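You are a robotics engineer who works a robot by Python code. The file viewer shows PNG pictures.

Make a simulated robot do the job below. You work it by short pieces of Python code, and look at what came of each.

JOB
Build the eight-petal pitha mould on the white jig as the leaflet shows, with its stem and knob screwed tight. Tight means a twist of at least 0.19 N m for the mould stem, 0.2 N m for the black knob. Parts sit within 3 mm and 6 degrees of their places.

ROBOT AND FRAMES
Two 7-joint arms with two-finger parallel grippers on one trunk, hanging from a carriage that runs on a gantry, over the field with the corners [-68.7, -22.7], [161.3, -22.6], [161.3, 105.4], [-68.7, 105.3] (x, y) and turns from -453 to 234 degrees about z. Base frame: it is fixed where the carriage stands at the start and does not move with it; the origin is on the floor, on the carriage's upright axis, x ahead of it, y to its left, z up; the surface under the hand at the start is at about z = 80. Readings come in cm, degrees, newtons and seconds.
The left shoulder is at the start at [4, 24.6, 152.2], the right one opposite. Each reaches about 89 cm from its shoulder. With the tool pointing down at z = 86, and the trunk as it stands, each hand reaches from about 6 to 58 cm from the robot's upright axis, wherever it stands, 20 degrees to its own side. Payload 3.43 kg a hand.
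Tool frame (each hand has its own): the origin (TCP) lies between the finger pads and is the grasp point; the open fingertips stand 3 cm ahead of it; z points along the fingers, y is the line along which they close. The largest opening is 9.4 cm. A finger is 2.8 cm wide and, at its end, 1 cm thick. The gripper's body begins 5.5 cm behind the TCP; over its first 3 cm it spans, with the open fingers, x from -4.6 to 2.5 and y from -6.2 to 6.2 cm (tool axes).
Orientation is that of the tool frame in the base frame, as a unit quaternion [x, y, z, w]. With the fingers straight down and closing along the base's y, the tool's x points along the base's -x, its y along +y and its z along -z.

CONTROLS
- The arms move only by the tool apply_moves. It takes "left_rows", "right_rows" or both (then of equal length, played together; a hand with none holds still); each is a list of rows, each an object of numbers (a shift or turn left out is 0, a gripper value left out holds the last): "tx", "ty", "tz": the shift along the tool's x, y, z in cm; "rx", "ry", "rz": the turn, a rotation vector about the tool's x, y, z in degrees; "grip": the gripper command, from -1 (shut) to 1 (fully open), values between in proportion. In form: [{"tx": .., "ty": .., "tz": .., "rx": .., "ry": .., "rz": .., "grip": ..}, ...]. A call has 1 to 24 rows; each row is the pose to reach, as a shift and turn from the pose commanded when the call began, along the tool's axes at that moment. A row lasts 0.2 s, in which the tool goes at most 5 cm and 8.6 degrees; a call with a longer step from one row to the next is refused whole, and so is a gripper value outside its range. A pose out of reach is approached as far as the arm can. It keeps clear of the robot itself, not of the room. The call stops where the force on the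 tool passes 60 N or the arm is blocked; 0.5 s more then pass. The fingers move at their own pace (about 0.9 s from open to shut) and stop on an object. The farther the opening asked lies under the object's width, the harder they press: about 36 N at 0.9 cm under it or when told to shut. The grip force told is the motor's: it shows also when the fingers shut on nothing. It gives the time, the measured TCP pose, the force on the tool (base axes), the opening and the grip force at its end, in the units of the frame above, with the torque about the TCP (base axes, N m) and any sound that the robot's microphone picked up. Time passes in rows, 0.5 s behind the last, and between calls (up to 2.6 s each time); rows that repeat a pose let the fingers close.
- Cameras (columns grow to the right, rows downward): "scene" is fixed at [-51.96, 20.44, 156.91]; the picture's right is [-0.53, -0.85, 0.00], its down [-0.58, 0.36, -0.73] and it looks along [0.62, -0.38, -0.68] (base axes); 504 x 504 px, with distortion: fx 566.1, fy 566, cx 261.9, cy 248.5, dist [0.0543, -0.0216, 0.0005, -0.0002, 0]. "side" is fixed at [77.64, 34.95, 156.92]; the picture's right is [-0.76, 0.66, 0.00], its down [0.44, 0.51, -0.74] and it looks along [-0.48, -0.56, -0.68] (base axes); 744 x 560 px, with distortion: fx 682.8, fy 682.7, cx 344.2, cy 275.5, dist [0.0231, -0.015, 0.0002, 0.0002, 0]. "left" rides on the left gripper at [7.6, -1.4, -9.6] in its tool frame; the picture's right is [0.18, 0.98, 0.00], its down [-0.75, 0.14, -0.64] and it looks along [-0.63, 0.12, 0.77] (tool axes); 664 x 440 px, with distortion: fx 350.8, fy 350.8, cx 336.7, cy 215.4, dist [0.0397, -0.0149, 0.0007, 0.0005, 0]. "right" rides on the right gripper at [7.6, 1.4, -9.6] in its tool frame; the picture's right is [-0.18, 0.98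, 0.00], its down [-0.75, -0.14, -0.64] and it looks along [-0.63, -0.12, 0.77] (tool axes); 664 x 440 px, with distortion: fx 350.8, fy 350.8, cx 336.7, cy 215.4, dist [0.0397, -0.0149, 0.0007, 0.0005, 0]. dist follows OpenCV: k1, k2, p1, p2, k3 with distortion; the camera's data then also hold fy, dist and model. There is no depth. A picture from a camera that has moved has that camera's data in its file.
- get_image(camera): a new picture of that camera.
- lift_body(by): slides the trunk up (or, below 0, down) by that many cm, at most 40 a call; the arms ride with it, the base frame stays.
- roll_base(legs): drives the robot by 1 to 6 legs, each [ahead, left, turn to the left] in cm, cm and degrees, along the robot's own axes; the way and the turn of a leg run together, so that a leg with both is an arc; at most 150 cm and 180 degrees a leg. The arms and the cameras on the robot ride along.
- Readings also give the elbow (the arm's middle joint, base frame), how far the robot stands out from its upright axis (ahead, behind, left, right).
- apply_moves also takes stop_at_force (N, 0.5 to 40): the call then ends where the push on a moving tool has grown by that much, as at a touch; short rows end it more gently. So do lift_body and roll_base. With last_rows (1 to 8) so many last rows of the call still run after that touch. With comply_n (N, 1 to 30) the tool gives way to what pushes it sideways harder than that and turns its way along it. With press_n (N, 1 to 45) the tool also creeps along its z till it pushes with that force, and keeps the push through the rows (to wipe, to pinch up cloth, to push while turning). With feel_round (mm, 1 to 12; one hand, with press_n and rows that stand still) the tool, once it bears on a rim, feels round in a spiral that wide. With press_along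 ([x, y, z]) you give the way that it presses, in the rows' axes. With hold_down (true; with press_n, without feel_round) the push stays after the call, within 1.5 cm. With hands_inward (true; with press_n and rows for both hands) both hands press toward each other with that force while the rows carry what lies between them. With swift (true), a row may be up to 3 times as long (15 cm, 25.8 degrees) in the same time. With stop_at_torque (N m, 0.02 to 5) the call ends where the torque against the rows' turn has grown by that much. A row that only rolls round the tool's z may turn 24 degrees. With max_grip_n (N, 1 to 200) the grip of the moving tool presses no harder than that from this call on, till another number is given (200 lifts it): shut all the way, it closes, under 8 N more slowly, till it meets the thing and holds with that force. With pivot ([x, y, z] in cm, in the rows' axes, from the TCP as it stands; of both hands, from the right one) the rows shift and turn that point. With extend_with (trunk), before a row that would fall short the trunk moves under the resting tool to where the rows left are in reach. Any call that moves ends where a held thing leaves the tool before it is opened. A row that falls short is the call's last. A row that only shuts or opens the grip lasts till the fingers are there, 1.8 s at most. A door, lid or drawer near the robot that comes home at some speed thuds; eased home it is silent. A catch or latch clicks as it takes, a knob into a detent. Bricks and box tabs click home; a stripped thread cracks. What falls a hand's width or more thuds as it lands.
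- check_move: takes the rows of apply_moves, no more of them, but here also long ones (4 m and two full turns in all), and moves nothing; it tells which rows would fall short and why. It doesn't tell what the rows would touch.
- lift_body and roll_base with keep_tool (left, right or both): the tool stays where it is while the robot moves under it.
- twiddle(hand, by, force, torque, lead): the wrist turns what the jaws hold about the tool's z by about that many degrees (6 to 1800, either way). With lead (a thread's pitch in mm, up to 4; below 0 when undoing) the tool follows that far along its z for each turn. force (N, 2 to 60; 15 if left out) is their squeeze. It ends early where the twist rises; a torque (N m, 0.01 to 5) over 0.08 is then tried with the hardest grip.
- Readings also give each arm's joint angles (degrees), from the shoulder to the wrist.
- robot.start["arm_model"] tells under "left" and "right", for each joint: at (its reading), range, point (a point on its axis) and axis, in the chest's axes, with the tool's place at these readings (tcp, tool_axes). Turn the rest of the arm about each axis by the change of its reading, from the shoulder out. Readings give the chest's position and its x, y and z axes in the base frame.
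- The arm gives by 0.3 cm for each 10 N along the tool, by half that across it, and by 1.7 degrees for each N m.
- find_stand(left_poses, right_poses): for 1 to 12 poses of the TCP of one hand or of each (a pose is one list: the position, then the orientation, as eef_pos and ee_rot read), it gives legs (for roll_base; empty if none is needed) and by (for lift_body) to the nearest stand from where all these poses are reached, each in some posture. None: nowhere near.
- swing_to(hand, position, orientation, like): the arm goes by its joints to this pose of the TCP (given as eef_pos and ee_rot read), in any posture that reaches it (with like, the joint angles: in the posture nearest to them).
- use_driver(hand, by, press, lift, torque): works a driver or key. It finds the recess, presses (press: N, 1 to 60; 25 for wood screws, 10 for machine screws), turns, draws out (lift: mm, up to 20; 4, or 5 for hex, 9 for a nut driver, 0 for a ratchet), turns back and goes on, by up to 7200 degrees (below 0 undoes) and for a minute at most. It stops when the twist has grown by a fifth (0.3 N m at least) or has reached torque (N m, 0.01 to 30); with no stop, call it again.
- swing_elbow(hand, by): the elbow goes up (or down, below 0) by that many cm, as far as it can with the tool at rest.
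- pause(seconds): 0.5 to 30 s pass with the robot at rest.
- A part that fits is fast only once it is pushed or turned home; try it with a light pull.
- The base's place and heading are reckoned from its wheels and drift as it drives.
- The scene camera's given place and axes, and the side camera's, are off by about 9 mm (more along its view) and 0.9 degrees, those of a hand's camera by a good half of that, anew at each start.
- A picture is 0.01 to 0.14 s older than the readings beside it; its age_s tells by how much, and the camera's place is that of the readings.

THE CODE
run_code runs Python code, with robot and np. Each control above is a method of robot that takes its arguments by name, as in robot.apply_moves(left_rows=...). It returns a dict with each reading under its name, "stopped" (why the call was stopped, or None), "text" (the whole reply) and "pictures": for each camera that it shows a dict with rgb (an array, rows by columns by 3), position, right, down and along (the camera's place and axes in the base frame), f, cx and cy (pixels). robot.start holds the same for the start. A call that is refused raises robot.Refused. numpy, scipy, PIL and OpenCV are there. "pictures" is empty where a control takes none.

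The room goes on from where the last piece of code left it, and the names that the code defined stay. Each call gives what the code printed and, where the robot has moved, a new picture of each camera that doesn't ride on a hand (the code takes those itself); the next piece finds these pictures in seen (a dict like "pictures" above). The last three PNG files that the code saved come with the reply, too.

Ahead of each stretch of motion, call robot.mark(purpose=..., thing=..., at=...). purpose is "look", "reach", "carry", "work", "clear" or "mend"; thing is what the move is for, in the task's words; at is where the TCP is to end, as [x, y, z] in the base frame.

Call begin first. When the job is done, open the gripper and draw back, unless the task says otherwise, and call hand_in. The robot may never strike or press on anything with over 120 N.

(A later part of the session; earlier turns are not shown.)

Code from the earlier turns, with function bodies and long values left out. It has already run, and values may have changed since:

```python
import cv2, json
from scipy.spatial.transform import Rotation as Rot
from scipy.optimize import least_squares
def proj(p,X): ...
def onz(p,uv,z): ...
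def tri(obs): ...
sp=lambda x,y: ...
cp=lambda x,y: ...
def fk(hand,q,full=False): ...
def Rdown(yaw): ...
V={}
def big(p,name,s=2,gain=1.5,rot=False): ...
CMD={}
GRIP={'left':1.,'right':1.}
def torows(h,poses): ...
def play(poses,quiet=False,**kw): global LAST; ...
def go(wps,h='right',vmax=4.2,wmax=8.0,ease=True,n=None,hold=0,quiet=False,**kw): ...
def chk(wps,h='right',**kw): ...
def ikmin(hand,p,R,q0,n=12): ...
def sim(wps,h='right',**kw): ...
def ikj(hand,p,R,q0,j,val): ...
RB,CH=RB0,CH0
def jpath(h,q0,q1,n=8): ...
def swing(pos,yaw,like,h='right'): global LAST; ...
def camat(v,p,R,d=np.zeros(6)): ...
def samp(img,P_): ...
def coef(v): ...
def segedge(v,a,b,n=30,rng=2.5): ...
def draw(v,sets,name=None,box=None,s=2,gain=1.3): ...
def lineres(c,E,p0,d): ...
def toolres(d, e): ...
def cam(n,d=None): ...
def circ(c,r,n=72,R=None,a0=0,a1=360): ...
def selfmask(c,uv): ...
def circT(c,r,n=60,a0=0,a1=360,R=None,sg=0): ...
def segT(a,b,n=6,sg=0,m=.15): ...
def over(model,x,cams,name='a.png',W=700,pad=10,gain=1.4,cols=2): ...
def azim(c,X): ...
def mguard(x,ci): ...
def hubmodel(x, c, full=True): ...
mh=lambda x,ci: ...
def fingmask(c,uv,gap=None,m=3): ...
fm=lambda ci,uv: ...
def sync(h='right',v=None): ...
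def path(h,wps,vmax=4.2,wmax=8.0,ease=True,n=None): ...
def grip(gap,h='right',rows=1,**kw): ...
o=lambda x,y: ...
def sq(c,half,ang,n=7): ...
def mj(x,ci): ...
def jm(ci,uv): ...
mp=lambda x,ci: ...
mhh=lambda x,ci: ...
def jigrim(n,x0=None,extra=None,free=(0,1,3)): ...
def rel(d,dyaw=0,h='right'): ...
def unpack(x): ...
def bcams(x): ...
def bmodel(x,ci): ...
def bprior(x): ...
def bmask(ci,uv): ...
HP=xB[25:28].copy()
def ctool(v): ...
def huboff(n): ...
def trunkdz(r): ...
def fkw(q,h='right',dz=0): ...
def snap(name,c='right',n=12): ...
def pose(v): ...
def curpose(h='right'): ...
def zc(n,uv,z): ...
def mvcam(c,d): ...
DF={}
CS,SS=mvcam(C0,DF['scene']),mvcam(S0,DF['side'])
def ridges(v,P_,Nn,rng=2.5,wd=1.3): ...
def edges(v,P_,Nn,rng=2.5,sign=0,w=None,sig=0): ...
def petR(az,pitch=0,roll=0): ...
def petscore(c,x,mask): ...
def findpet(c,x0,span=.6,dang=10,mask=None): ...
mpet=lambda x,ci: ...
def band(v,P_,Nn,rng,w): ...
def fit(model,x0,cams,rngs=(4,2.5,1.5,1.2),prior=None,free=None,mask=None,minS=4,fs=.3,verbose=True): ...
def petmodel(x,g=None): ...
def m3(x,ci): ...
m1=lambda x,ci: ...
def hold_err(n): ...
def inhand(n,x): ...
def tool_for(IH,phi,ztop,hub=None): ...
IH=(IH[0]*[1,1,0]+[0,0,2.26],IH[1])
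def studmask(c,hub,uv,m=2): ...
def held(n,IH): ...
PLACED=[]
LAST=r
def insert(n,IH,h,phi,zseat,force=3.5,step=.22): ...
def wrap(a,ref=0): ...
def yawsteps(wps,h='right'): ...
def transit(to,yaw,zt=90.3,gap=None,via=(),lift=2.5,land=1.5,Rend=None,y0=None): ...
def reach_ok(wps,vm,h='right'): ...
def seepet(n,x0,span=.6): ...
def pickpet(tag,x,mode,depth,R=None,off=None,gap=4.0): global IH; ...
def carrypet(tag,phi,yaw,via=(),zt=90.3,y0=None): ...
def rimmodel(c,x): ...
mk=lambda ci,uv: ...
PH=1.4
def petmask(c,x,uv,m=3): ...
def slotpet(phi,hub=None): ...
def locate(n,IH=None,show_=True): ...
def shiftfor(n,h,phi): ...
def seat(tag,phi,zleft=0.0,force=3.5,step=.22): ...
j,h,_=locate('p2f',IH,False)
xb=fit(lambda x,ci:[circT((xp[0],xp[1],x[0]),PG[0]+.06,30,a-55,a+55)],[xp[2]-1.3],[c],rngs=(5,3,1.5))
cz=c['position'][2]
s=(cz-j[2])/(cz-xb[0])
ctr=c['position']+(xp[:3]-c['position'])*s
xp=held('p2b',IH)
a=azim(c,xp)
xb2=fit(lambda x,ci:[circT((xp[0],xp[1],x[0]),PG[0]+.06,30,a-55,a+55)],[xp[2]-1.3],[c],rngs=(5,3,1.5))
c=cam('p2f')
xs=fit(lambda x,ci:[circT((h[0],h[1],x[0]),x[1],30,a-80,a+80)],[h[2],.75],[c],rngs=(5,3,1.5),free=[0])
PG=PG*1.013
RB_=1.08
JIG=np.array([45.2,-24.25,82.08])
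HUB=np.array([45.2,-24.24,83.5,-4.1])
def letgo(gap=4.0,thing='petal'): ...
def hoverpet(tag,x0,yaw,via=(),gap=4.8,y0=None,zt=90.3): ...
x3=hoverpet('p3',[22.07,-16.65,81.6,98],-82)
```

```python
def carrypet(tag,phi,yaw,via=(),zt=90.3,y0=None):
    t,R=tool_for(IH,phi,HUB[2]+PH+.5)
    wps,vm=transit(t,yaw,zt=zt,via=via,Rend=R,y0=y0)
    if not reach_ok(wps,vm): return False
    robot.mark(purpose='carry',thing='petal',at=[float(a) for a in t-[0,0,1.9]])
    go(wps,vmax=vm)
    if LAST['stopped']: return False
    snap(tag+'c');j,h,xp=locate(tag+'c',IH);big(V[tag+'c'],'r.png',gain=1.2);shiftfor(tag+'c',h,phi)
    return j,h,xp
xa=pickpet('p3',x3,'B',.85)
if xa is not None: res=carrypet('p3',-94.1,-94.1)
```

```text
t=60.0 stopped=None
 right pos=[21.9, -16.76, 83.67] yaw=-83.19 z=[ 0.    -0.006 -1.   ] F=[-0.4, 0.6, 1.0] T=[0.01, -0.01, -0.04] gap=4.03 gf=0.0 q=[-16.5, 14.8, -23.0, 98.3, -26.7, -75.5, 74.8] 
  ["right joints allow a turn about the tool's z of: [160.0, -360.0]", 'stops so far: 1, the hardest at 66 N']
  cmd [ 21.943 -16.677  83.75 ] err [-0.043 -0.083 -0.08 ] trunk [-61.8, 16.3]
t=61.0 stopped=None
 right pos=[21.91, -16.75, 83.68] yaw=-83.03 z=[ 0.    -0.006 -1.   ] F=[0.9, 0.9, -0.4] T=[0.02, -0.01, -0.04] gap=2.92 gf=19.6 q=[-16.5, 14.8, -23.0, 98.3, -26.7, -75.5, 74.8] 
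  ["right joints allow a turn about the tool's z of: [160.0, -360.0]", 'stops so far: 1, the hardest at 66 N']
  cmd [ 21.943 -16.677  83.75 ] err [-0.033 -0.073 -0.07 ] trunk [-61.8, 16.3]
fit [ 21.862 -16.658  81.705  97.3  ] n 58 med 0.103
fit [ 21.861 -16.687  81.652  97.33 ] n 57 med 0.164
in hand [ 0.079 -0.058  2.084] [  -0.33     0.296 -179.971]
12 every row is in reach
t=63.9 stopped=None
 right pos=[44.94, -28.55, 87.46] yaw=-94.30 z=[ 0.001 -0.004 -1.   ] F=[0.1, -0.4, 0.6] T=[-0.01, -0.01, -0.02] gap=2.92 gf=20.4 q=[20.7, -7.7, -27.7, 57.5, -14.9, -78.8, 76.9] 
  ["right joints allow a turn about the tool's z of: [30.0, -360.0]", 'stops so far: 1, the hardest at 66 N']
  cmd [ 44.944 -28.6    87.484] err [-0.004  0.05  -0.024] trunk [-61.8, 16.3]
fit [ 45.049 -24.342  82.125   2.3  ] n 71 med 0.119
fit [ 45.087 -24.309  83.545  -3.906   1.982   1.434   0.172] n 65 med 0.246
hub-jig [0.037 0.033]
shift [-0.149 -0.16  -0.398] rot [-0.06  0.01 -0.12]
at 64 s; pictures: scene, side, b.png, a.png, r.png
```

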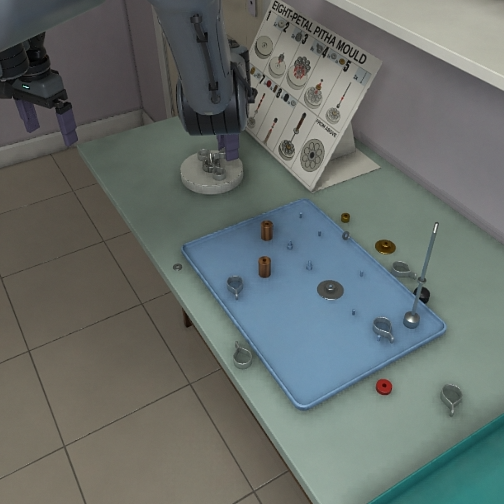

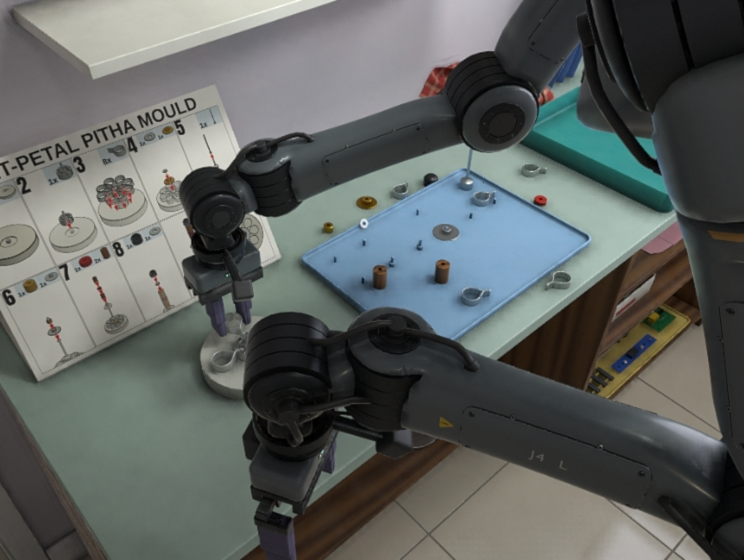

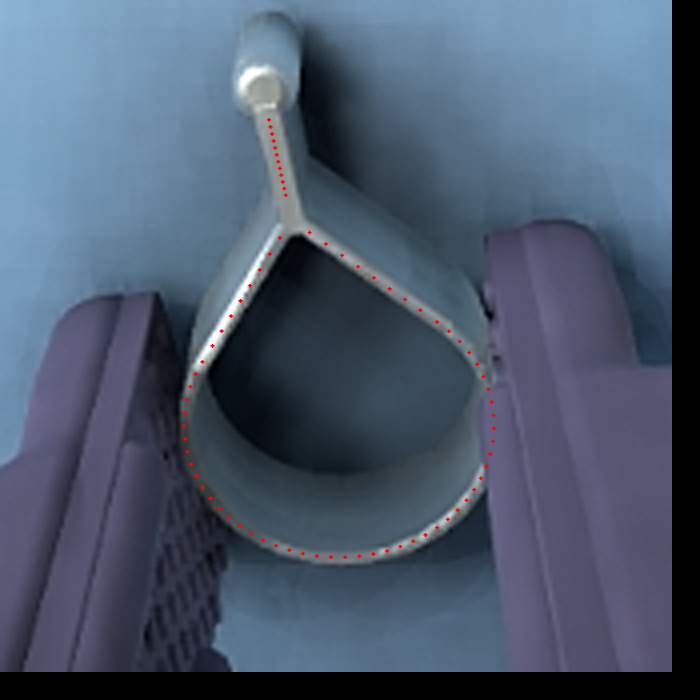

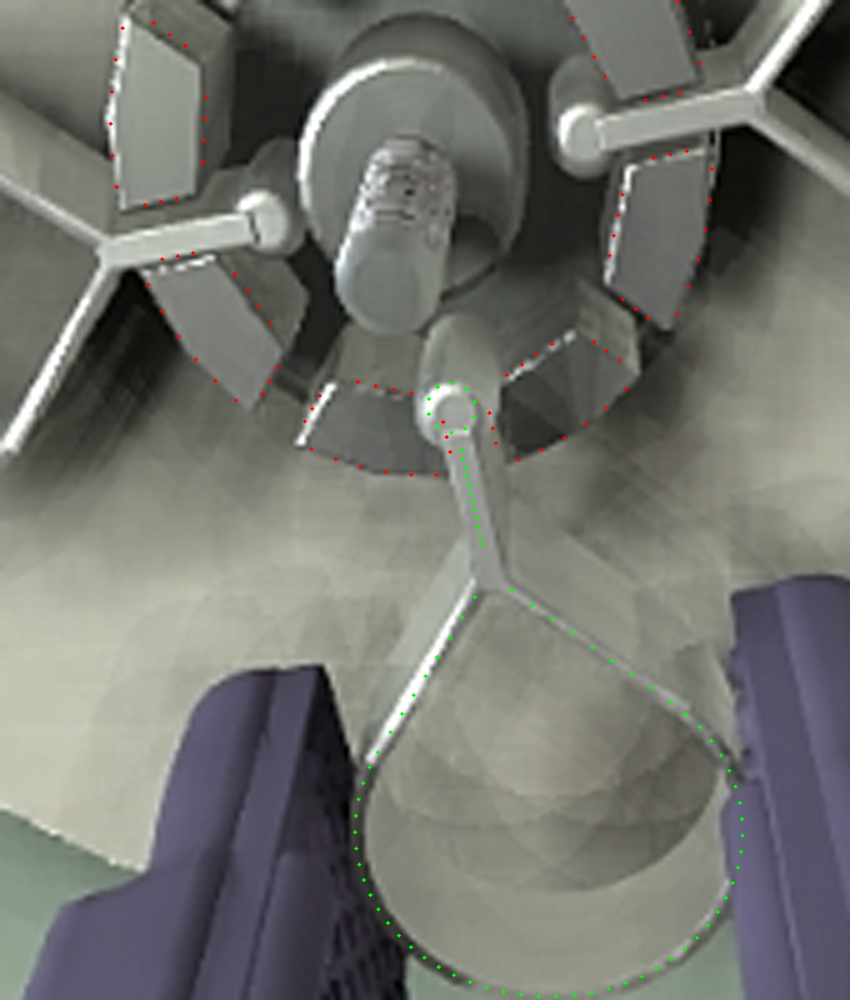

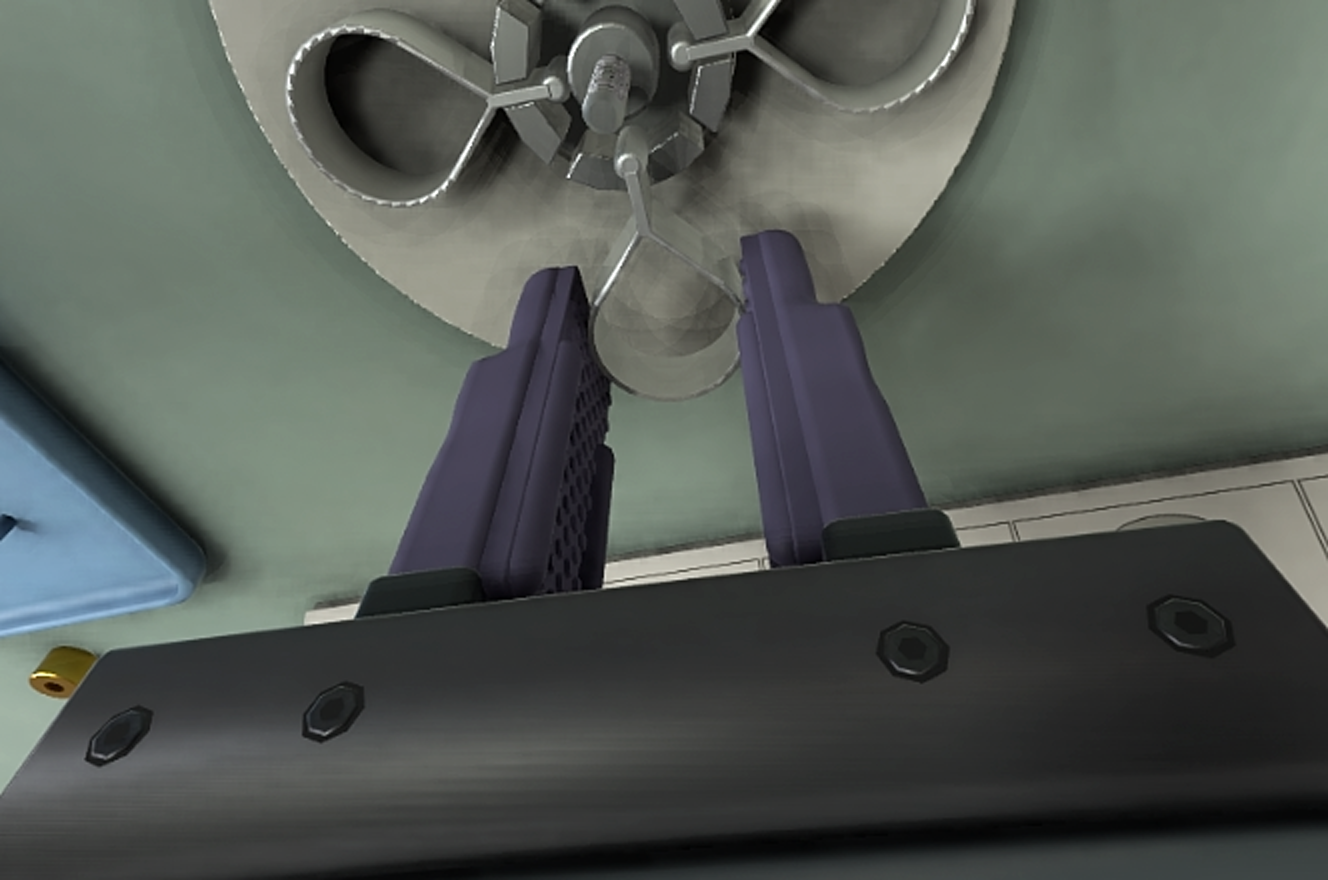

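```python
up=seat('p3',-94.1)
# stem and its neighbour petal, from the first views
c=cam('r1');x6=findpet(c,[-9.3,-27.65,81.65,171]);x6=fit(mpet,x6,[c],rngs=(3,2,1.5),free=[0,1,3])
print('collar',tri([(c,(4,135.5)),(CS,cp(1047,559)),(SS,sp(850,40))]),'bell',onz(c,(78,85),82.0))
Sx=snap('side1','side');Sx=mvcam(Sx,DF['side'])
for z in (101,102,103,104): print(onz(CS,cp(1106,331),z))
print(tri([(CS,cp(1106,331)),(SS,(481.7,82))]))
```

```text
fit [ 45.049 -24.342  82.125   2.3  ] n 71 med 0.119
fit [ 45.087 -24.309  83.545  -3.906   1.982   1.434   0.172] n 65 med 0.246
hub-jig [0.037 0.033]
shift [-0.149 -0.16  -0.398] rot [-0.06  0.01 -0.12]
fit [ 45.042 -24.367  82.102   2.3  ] n 72 med 0.179
fit [ 45.066 -24.34   83.522  -4.188   1.982   1.434   0.172] n 63 med 0.331
hub-jig [0.024 0.027]
shift [ 0.08   0.009 -0.119] rot [-0.12   0.02  -0.058]
fit [ 45.005 -24.317  82.086   2.3  ] n 71 med 0.113
fit [ 45.028 -24.29   83.506  -4.193   1.982   1.434   0.172] n 65 med 0.359
hub-jig [0.023 0.028]
shift [-0.083 -0.041 -0.118] rot [-0.139  0.024 -0.083]
t=67.6 stopped=stopped in row 9 (right hand): the force on the tool changed by as much as was asked; the commanded pose now lies on the row's line, as far along as the tool got
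 right pos=[44.8, -28.59, 85.59] yaw=-94.30 z=[ 0.001 -0.001 -1.   ] F=[-0.8, -0.6, 0.6] T=[0.01, 0.0, 0.0] gap=2.92 gf=20.3 q=[22.4, -7.4, -28.7, 52.6, -17.0, -75.0, 79.5] 
  ["right joints allow a turn about the tool's z of: [30.0, -360.0]", 'stops so far: 1, the hardest at 66 N', "stopped in row 9 (right hand): the force on the tool changed by as much as was asked; the commanded pose now lies on the row's line, as far along as the tool got"]
  cmd [ 44.8  -28.59  85.59] err [0. 0. 0.] trunk [-61.8, 16.3]
fit [ 45.028 -24.304  82.099   2.3  ] n 86 med 0.132
fit [ 45.039 -24.312  83.519  -5.035   1.982   1.434   0.172] n 68 med 0.376
hub-jig [ 0.011 -0.008]
petal top over hub top 0.0027101573647030364
fit [ -9.618 -27.797  81.65  170.983] n 76 med 0.204
collar (array([-10.908, -32.663,  90.958]), [np.float64(0.09998993327759807), np.float64(0.08405669349847818), np.float64(0.01860472610680631)]) bell [-11.261 -32.68   82.   ]
[ -9.486 -34.43  101.   ]
[-10.233 -33.422 102.   ]
[-10.98  -32.413 103.   ]
[-11.727 -31.405 104.   ]
(array([-10.807, -32.508, 102.579]), [np.float64(0.23312652142339912), np.float64(0.2331265214234126)])
at 68 s; pictures: scene, side, a.png
```

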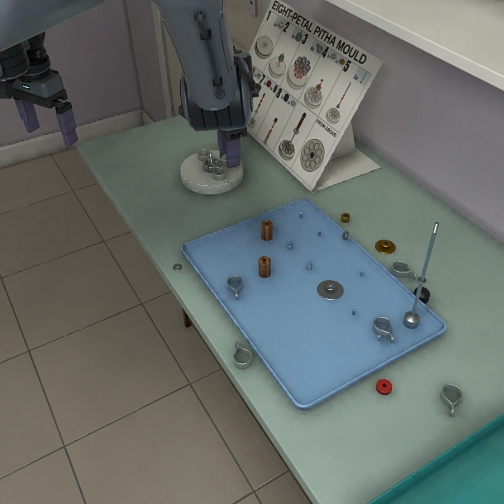

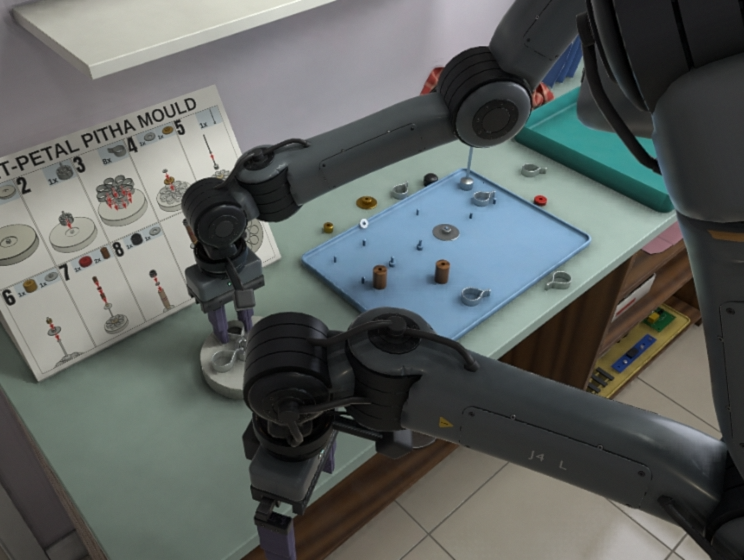

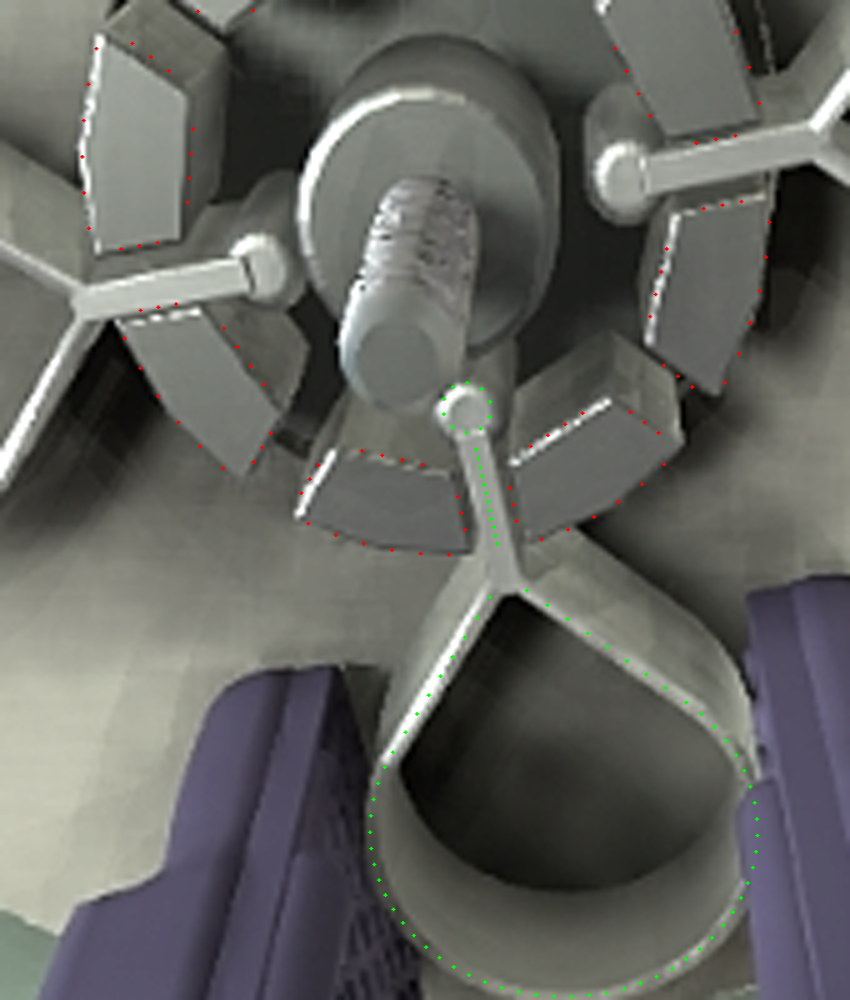

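```python
PLACED.append(-94.1);STEM=np.array([-11.0,-32.62,102.7])
def Rtilt(yaw,th): return Rdown(yaw)@Rot.from_euler('y',th,degrees=True).as_matrix()
R6=Rtilt(x6[3]-180,30);print(R6)
G6=np.array([-.37,0,2.21]);t6=x6[:3]-R6@G6;print(t6)
print('peg',tri([(cam('r4'),(290,270)),(cam('r2'),(219,247))]),onz(cam('r4'),(290,270.5),81.4))
HANDPTS=np.array([(x,y,z) for x in(-4.6,2.5) for y in np.linspace(-6.2,6.2,14) for z in(-5.5,-8.5)]+[(x,y,z) for x in(-1.55,1.55) for y in(-4.2,4.2) for z in np.linspace(-5.5,.6,8)]+[(x,y,z) for x in(5,10.5) for y in(-1.2,1.4,4) for z in(-7,-13)]+[(r*np.cos(a),r*np.sin(a),z) for r,z in((5.5,-11),(5.5,-14),(7,-19)) for a in np.linspace(0,6.28,24)])
def stemclear(ps):
    m=99
    for p,R,g in ps:
        X=p+HANDPTS@R.T;d=np.hypot(np.linalg.norm(X[:,:2]-STEM[:2],axis=1),np.maximum(0,X[:,2]-STEM[2]));m=min(m,d.min())
    return m
p0=CMD['right'][0]
wps=[(np.r_[p0[:2],89],None,None),(p0*[1,1,0]+[-1,0,90.1],-93),((40,-28.3,90.5),-88,4.4),((4,-27,89.8),Rtilt(-12,28)),(t6+[1.2,0,4.0],R6),(t6+[0,0,2.6],R6)];vm=[2.2,2.8,3.5,4.2,3,1.5]
reach_ok(wps,vm);print('stem clearance',stemclear(path('right',wps,vm)),stemclear([(t6,R6,0)]))
```

```text
[[-0.855  0.157 -0.494]
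 [ 0.136  0.988  0.078]
 [ 0.5    0.    -0.866]]
[ -8.843 -27.92   83.749]
peg (array([-11.251, -26.484,  80.549]), [np.float64(0.27819631515125354), np.float64(0.2781963151512556)]) [-11.253 -25.965  81.4  ]
20 every row is in reach
stem clearance 0.8020387788781406 0.8020387788781406
at 68 s; pictures: scene, side
```

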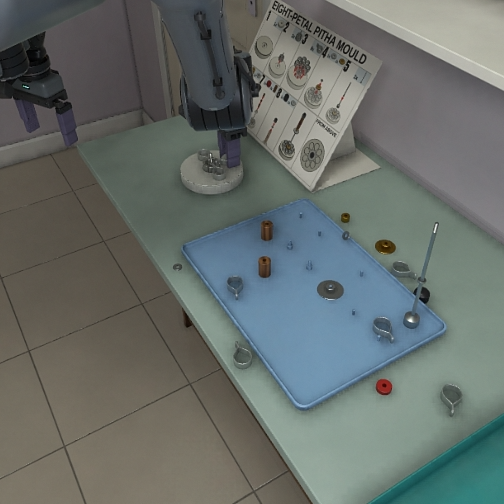

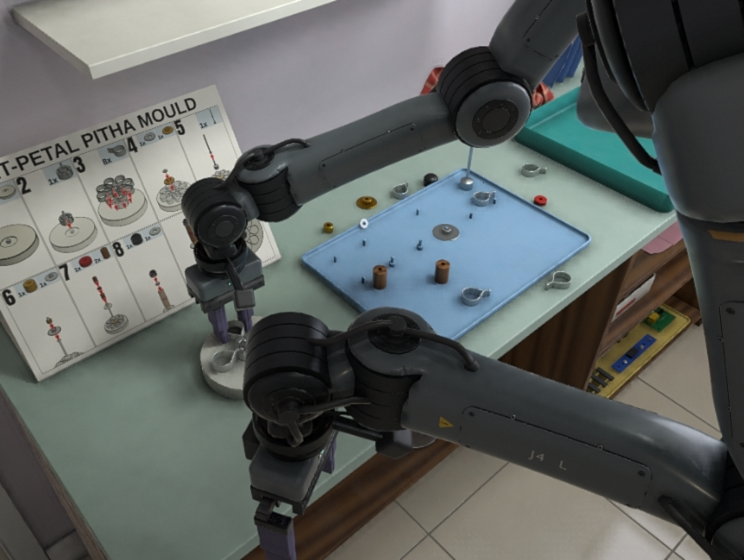

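```python
G6=np.array([-1.4+.7*.866+1.2*.5,0,3+.7*.5-1.2*.866]);t6=x6[:3]-R6@G6
letgo()
wps=[(np.r_[p0[:2],89],None,None),(p0*[1,1,0]+[-1,0,90.1],-93),((40,-28.3,90.5),-88,4.2),((5,-27,89.8),Rtilt(-12,28)),(t6+[3.5,0.2,4.2],R6),(t6+[1.5,0,2.7],R6)];vm=[2.2,2.8,3.5,4.2,3,1.5]
robot.mark(purpose='reach',thing='petal',at=[float(a) for a in t6])
go(wps,vmax=vm)
x6,nn,md=seepet('p6a',x6);fit(mpet,x6,[cam('p6a')],rngs=(1.5,),free=[0,1,2,3],mask=lambda ci,uv:fingmask(cam('p6a'),uv,m=1))
```

```text
t=74.6 stopped=None
 right pos=[-7.08, -27.81, 86.45] yaw=-9.55 z=[-0.493  0.086 -0.866] F=[-0.2, -0.2, 0.8] T=[0.0, 0.0, 0.0] gap=4.23 gf=0.1 q=[59.7, 51.6, -124.5, 89.5, -62.3, -23.8, 84.3] 
  ["right joints allow a turn about the tool's z of: [90.0, -260.0]", 'stops so far: 1, the hardest at 66 N']
  cmd [ -7.143 -27.952  86.448] err [0.063 0.142 0.002] trunk [-61.8, 16.3]
fit [ -9.63  -27.685  81.65  171.256] n 76 med 0.195
fit [ -9.634 -27.694  81.504 171.315] n 76 med 0.123
at 75 s; pictures: scene, side, b.png, r.png
```

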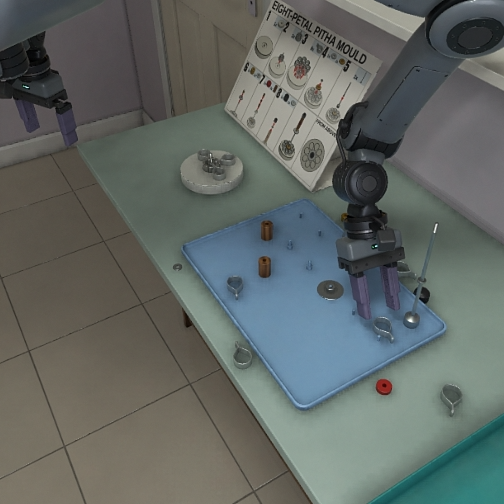

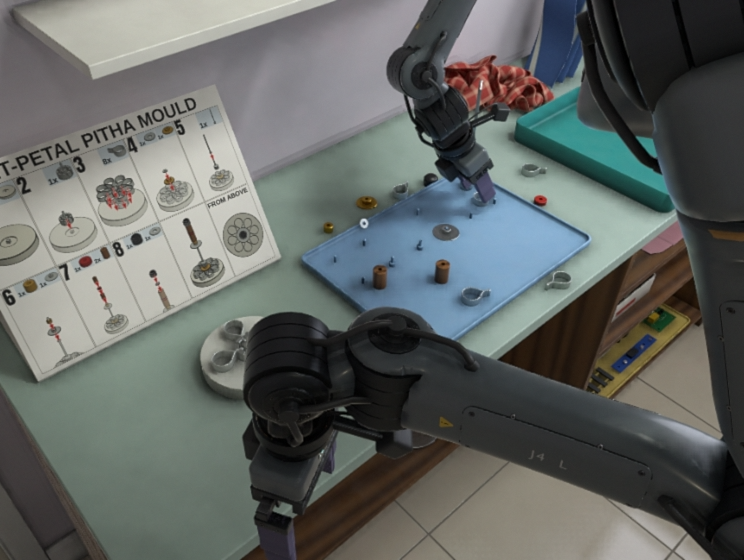

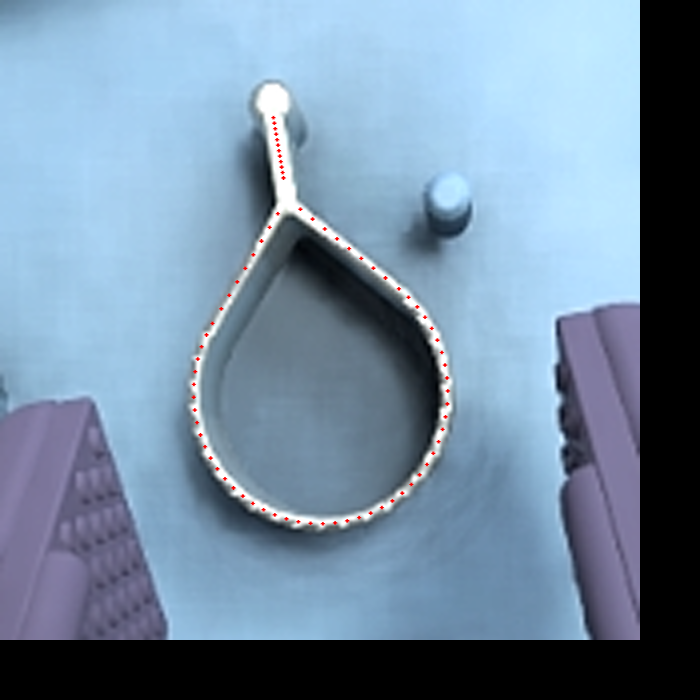

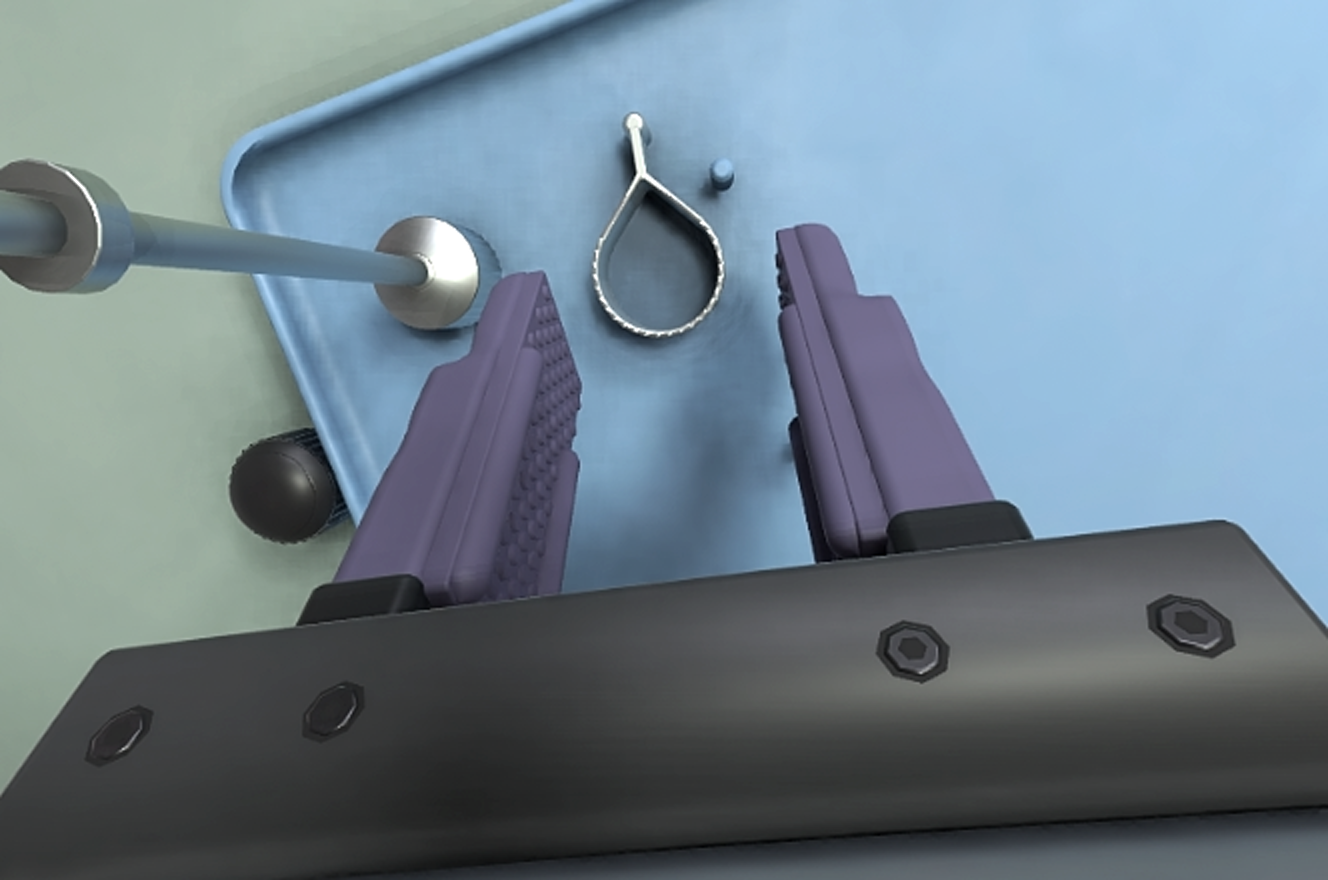

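```python
print(LAST['right_elbow'])
def ikmin(hand,p,R,q0,n=12):
    q=np.array(q0,float);ch=CH+[0,0,trunkdz(LAST)]
    for it in range(n):
        pp,RR,pts,axs=fk(hand,q,True)
        e=np.r_[RB.T@(p-ch)-pp,20*Rot.from_matrix(RB.T@R@RR.T).as_rotvec()]
        J=np.r_[np.cross(axs,pp-pts).T,20*axs.T]
        q=q+np.degrees(J.T@np.linalg.solve(J@J.T+.3*np.eye(6),e))
    return q
def jw(q,h='right'): return fk(h,q,True)[2]@RB.T+CH+[0,0,trunkdz(LAST)]
def sim(wps,vm,h='right',every=1):
    q=LAST[h+'_joint angles']
    for i,(p,R,g) in enumerate(path(h,wps,vm)):
        q=ikmin(h,p,R,q);J=jw(q,h)
        if i%every==0: print(p.round(1),q.round(0),'elbow',J[3].round(0),'j5',J[4].round(0))
    return q
print(jw(LAST['right_joint angles']))
c=cam('p6a');print('peg',onz(c,(361,84),81.35),'collar',onz(c,(20,113),91.0),'bell',onz(c,(213,136),82.1))
x6[2]=81.57;R6=Rtilt(x6[3]-180,30);t6=x6[:3]-R6@G6
sync('right','p6a')
IHp=(G6,R6.T@petR(x6[3]));tt,RR=tool_for(IHp,85.9,HUB[2]+PH+.5)
sim([(t6,R6),(t6+[3,0.3,5],R6),((8,-24,90.5),Rtilt(5,30)),(tt+[-2,0,3],RR),(tt,RR)],[2,2,4,4.2,2])
```

```text
[-10.15, -30.7, 133.11]
[[  8.885   1.891 146.5  ]
 [  2.528  -1.698 146.5  ]
 [ -1.726 -10.358 143.315]
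 [ -9.85  -30.526 133.342]
 [  5.119 -32.975 109.234]
 [  2.369 -29.329 102.89 ]
 [ -0.336 -28.88   98.123]]
peg [-11.233 -25.656  81.35 ] collar [-11.133 -32.529  91.   ] bell [-11.153 -32.581  82.1  ]
[ -7.4 -27.8  85.9] [  59.   51. -125.   88.  -61.  -24.   83.] elbow [-10. -30. 133.] j5 [  5. -33. 109.]
[ -8.3 -27.8  84.3] [  57.   50. -125.   85.  -58.  -23.   81.] elbow [-10. -30. 132.] j5 [  4. -33. 107.]
[ -8.  -27.8  84.7] [  58.   51. -125.   86.  -59.  -24.   82.] elbow [-10. -30. 132.] j5 [  4. -33. 108.]
[ -7.  -27.7  86.4] [  60.   52. -125.   90.  -62.  -24.   84.] elbow [-10. -31. 133.] j5 [  5. -33. 109.]
[ -6.  -27.6  88. ] [  61.   52. -124.   93.  -65.  -25.   86.] elbow [-10. -31. 134.] j5 [  6. -33. 111.]
[ -3.3 -26.9  89. ] [  62.   50. -123.   96.  -69.  -26.   90.] elbow [ -8. -31. 134.] j5 [  9. -32. 112.]
[  0.4 -26.   89.5] [  63.   44. -122.   97.  -73.  -27.   94.] elbow [ -6. -32. 133.] j5 [ 13. -30. 112.]
[  4.2 -25.   90. ] [  63.   39. -122.   98.  -76.  -27.   97.] elbow [ -2. -32. 132.] j5 [ 18. -28. 112.]
[  7.9 -24.   90.5] [  63.   33. -121.   97.  -80.  -26.  100.] elbow [  1. -32. 132.] j5 [ 22. -26. 113.]
[ 11.3 -23.5  90.5] [  63.   27. -121.   96.  -82.  -28.   98.] elbow [  5. -32. 131.] j5 [ 25. -24. 113.]
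[ 14.8 -23.   90.5] [  63.   21. -122.   94.  -84.  -29.   96.] elbow [  8. -31. 130.] j5 [ 28. -22. 113.]
[ 18.2 -22.6  90.5] [  63.   15. -122.   92.  -85.  -30.   92.] elbow [ 11. -30. 130.] j5 [ 31. -20. 113.]
[ 21.6 -22.1  90.5] [  64.   10. -123.   89.  -86.  -31.   88.] elbow [ 14. -29. 130.] j5 [ 34. -18. 113.]
[ 25.1 -21.6  90.5] [  64.    5. -123.   86.  -85.  -32.   82.] elbow [ 17. -28. 130.] j5 [ 37. -16. 113.]
[ 28.5 -21.1  90.5] [  64.   -0. -124.   82.  -85.  -33.   76.] elbow [ 19. -26. 130.] j5 [ 39. -14. 113.]
[ 31.9 -20.6  90.5] [  64.   -5. -125.   79.  -83.  -34.   69.] elbow [ 22. -25. 130.] j5 [ 41. -13. 113.]
[ 35.3 -20.1  90.5] [  65.   -9. -126.   75.  -81.  -34.   61.] elbow [ 24. -23. 131.] j5 [ 43. -12. 114.]
[ 38.8 -19.6  90.5] [  65.  -13. -127.   72.  -77.  -35.   53.] elbow [ 25. -22. 131.] j5 [ 45. -11. 114.]
[ 42.2 -19.2  90.5] [  66.  -16. -129.   68.  -73.  -34.   44.] elbow [ 27. -20. 132.] j5 [ 46. -10. 114.]
[ 44.2 -19.   89.5] [  64.  -19. -130.   63.  -70.  -33.   38.] elbow [ 27. -19. 131.] j5 [ 48.  -9. 113.]
[ 45.2 -19.   88. ] [  62.  -21. -132.   56.  -67.  -32.   34.] elbow [ 28. -17. 130.] j5 [ 48.  -9. 112.]
[ 45.6 -19.   87.5] [  61.  -22. -132.   54.  -66.  -32.   33.] elbow [ 28. -17. 130.] j5 [ 48.  -9. 111.]
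at 75 s; pictures: none, as the robot has not moved
```

```python
robot.mark(purpose='reach',thing='petal',at=[float(a) for a in t6])
go([(t6+[.35,-.03,1.3],R6),(t6,R6)],vmax=.5,ease=False,stop_at_force=4)
if not LAST['stopped']:
    grip(0,max_grip_n=22)
    v=snap('p6b');c=cam('p6b');mk=lambda ci,uv:fingmask(c,uv,m=0);big(v,'r.png',gain=1.1)
    xa=fit(mpet,findpet(c,x6,.28,5),[c],rngs=(3,2,1.5),free=[0,1,2,3],mask=mk);over(mpet,xa,[c],'b.png',W=700,pad=30)
    IH=inhand('p6b',xa);print(IH[0],Rot.from_matrix(IH[1]).as_euler('ZYX',degrees=True));sync('right','p6b')
    p0,R0_=CMD['right'];tt,RR=tool_for(IH,85.9,HUB[2]+PH+.5)
    wps=[(p0+[.5,0,2],None),(p0+[3,0.3,5],None),((8,-24,90.8),Rtilt(5,30)),(tt+[-2.5,0,3.2],RR),(tt+[-.5,0,2.2],RR),(tt,RR)];vm=[1.6,2.5,4,4.2,2.5,1.5]
    reach_ok(wps,vm)
```

```text
t=76.8 stopped=stopped in row 7 (right hand): the force on the tool changed by as much as was asked; the commanded pose now lies on the row's line, as far along as the tool got
 right pos=[-8.61, -27.81, 83.9] yaw=-8.93 z=[-0.494  0.079 -0.866] F=[0.3, 1.1, 0.8] T=[0.01, 0.0, -0.02] gap=4.22 gf=0.0 q=[56.3, 50.4, -125.0, 84.2, -57.8, -23.3, 80.5] 
  ["right joints allow a turn about the tool's z of: [100.0, -260.0]", 'stops so far: 1, the hardest at 66 N', "stopped in row 7 (right hand): the force on the tool changed by as much as was asked; the commanded pose now lies on the row's line, as far along as the tool got"]
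  cmd [ -8.61 -27.81  83.9 ] err [0. 0. 0.] trunk [-61.8, 16.3]
at 77 s; pictures: scene, side
```

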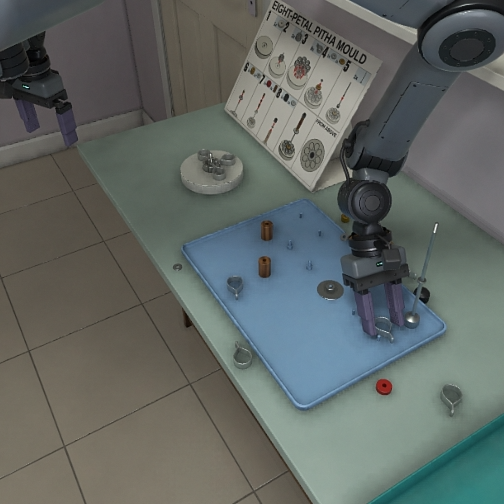

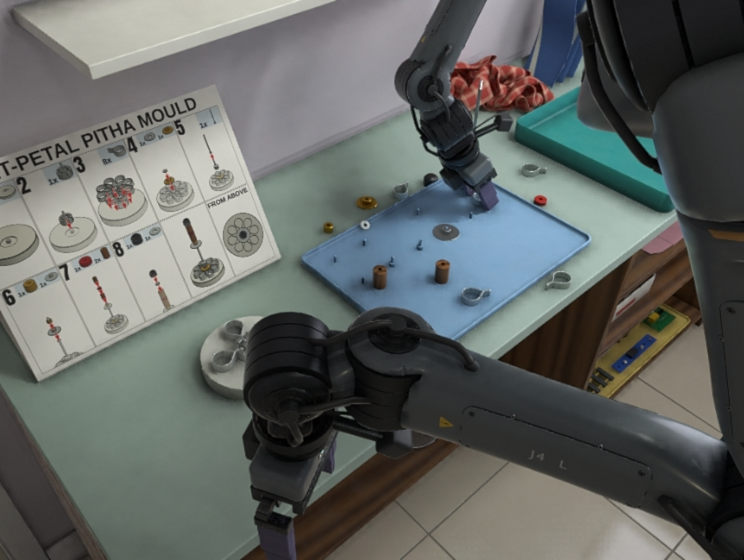

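```python
v=snap('p6x');c=cam('p6x');mk=lambda ci,uv:fingmask(c,uv,m=0);big(v,'r.png',gain=1.1)
xa=fit(mpet,findpet(c,x6,.28,5),[c],rngs=(3,2,1.5),free=[0,1,2,3],mask=mk);over(mpet,xa,[c],'b.png',W=900,pad=45,gain=1.1)
p,R=pose(v);print(p,t6,inhand('p6x',xa)[0],G6,'corner z',(p+R@[-1.4,0,3])[2])
```

```text
fit [ -9.65  -27.674  81.547 171.247] n 76 med 0.101
[ -8.671 -27.851  83.878] [ -8.654 -27.835  83.668] [-0.303  0.021  2.516] [-0.194  0.     2.311] corner z 80.57979575500033
at 77 s; pictures: r.png, b.png
```

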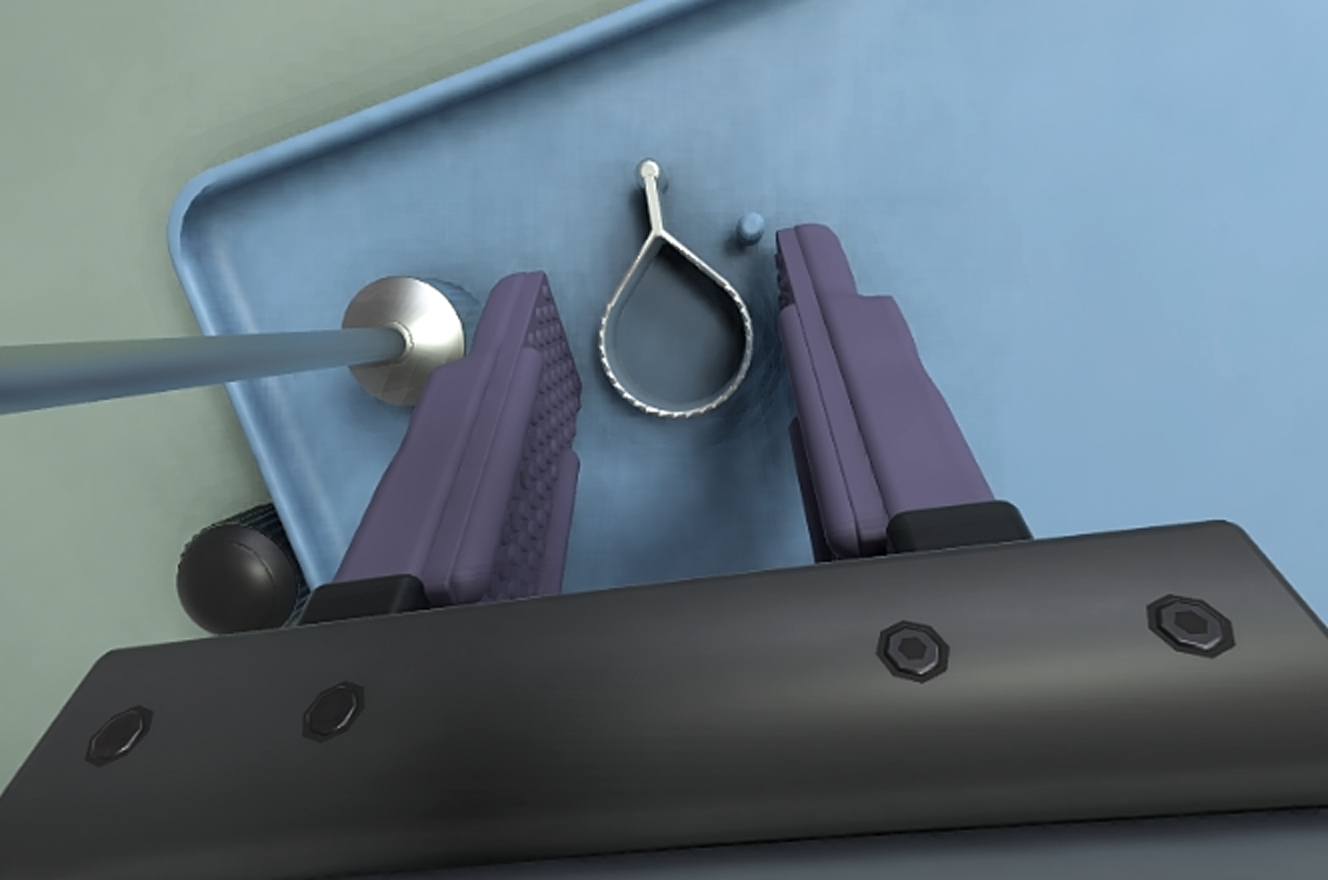

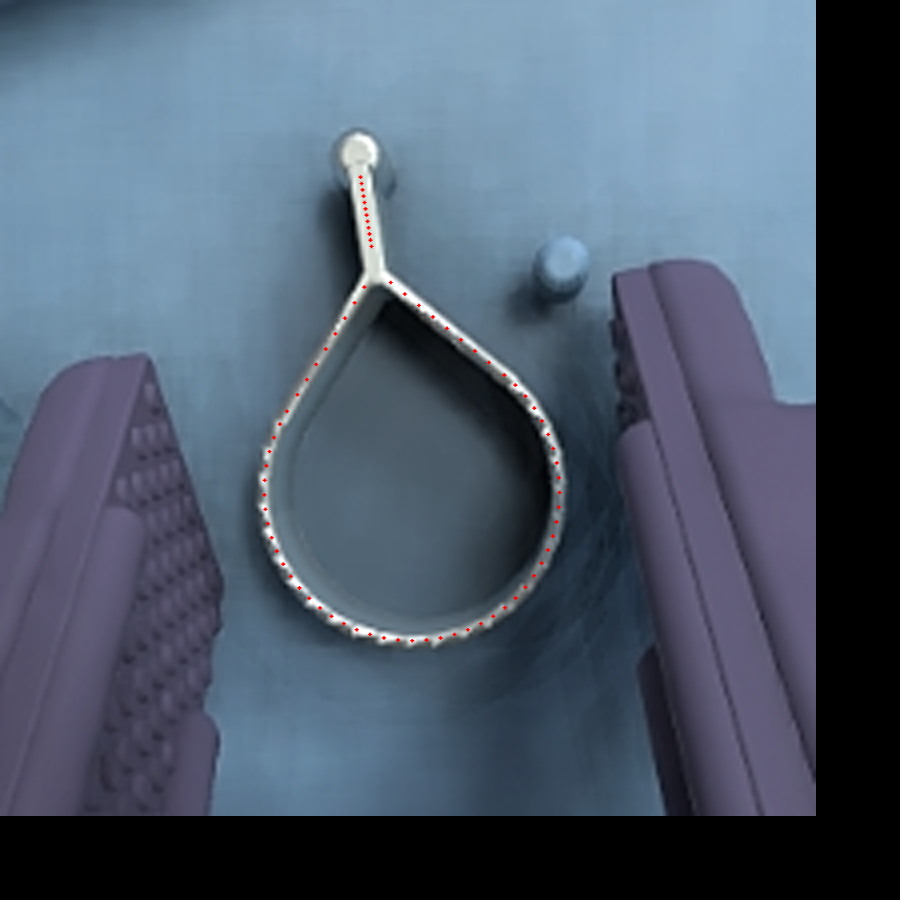

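```python
sync('right','p6x');grip(0,max_grip_n=24)
v=snap('p6b');c=cam('p6b');big(v,'r.png',gain=1.1)
xa=fit(mpet,xa,[c],rngs=(3,2,1.5),free=[0,1,2,3],mask=mk);over(mpet,xa,[c],'b.png',W=700,pad=30,gain=1.1)
IH=inhand('p6b',xa);print(IH[0],Rot.from_matrix(IH[1]).as_euler('ZYX',degrees=True));sync('right','p6b')
p0,R0_=CMD['right'];tt,RR=tool_for(IH,85.9,HUB[2]+PH+.5)
wps=[(p0+[.5,0,2],None),(p0+[3,0.3,5],None),((8,-24,90.8),Rtilt(5,30)),(tt+[-2.5,0,3.2],RR),(tt+[-.5,0,2.2],RR),(tt,RR)];vm=[1.6,2.5,4,4.2,2.5,1.5]
reach_ok(wps,vm)
def ikj(hand,p,R,q0,j,val):
    ch=CH+[0,0,trunkdz(LAST)]
    def f(q):
        pp,RR=fk(hand,q)
        return np.r_[RB.T@(np.array(p)-ch)-pp,20*Rot.from_matrix(RB.T@R@RR.T).as_rotvec(),(q[j]-val)*.2]
    s=least_squares(f,np.array(q0,float));return s.x,s.cost
for j3 in (-120,-100,-80,-60,-40,-25):
    q,cc=ikj('right',tt+[-2,1,3.5],RR,[20,0,j3,70,-30,-70,-60],2,j3);print(q.round(0),round(cc,3),jw(q)[3].round(0))
```

```text
t=77.9 stopped=None
 right pos=[-8.62, -27.82, 83.9] yaw=-8.54 z=[-0.494  0.074 -0.866] F=[-0.3, 0.1, -0.2] T=[0.0, -0.03, -0.03] gap=2.94 gf=20.8 q=[56.3, 50.4, -125.1, 84.3, -57.7, -23.6, 80.3] 
  ["right joints allow a turn about the tool's z of: [100.0, -260.0]", 'stops so far: 1, the hardest at 66 N']
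  cmd [ -8.671 -27.851  83.878] err [0.051 0.031 0.022] trunk [-61.8, 16.3]
fit [ -9.681 -27.754  81.552 171.22 ] n 61 med 0.101
[-0.296 -0.037  2.508] [  0.301 -29.996 179.802]
21 every row is in reach
[  61.  -14. -120.   67.  -77.  -43.   36.] 0.0 [ 25. -20. 130.]
[  50.   -7. -100.   65.  -81.  -63.   23.] 0.0 [ 21. -20. 125.]
[ 27.   6. -80.  81.  -8. -91. -62.] 0.0 [ 10. -16. 117.]
[ 28.  -1. -67.  73. -64. -92. -20.] 2.005 [ 14. -15. 117.]
[  30.  -25.  -40.   23. -138. -134.   44.] 0.114 [ 25.  -8. 122.]
[  28.  -27.  -25.   20. -134. -146.   33.] 0.002 [ 25.  -8. 122.]
at 78 s; pictures: scene, side, r.png, b.png
```

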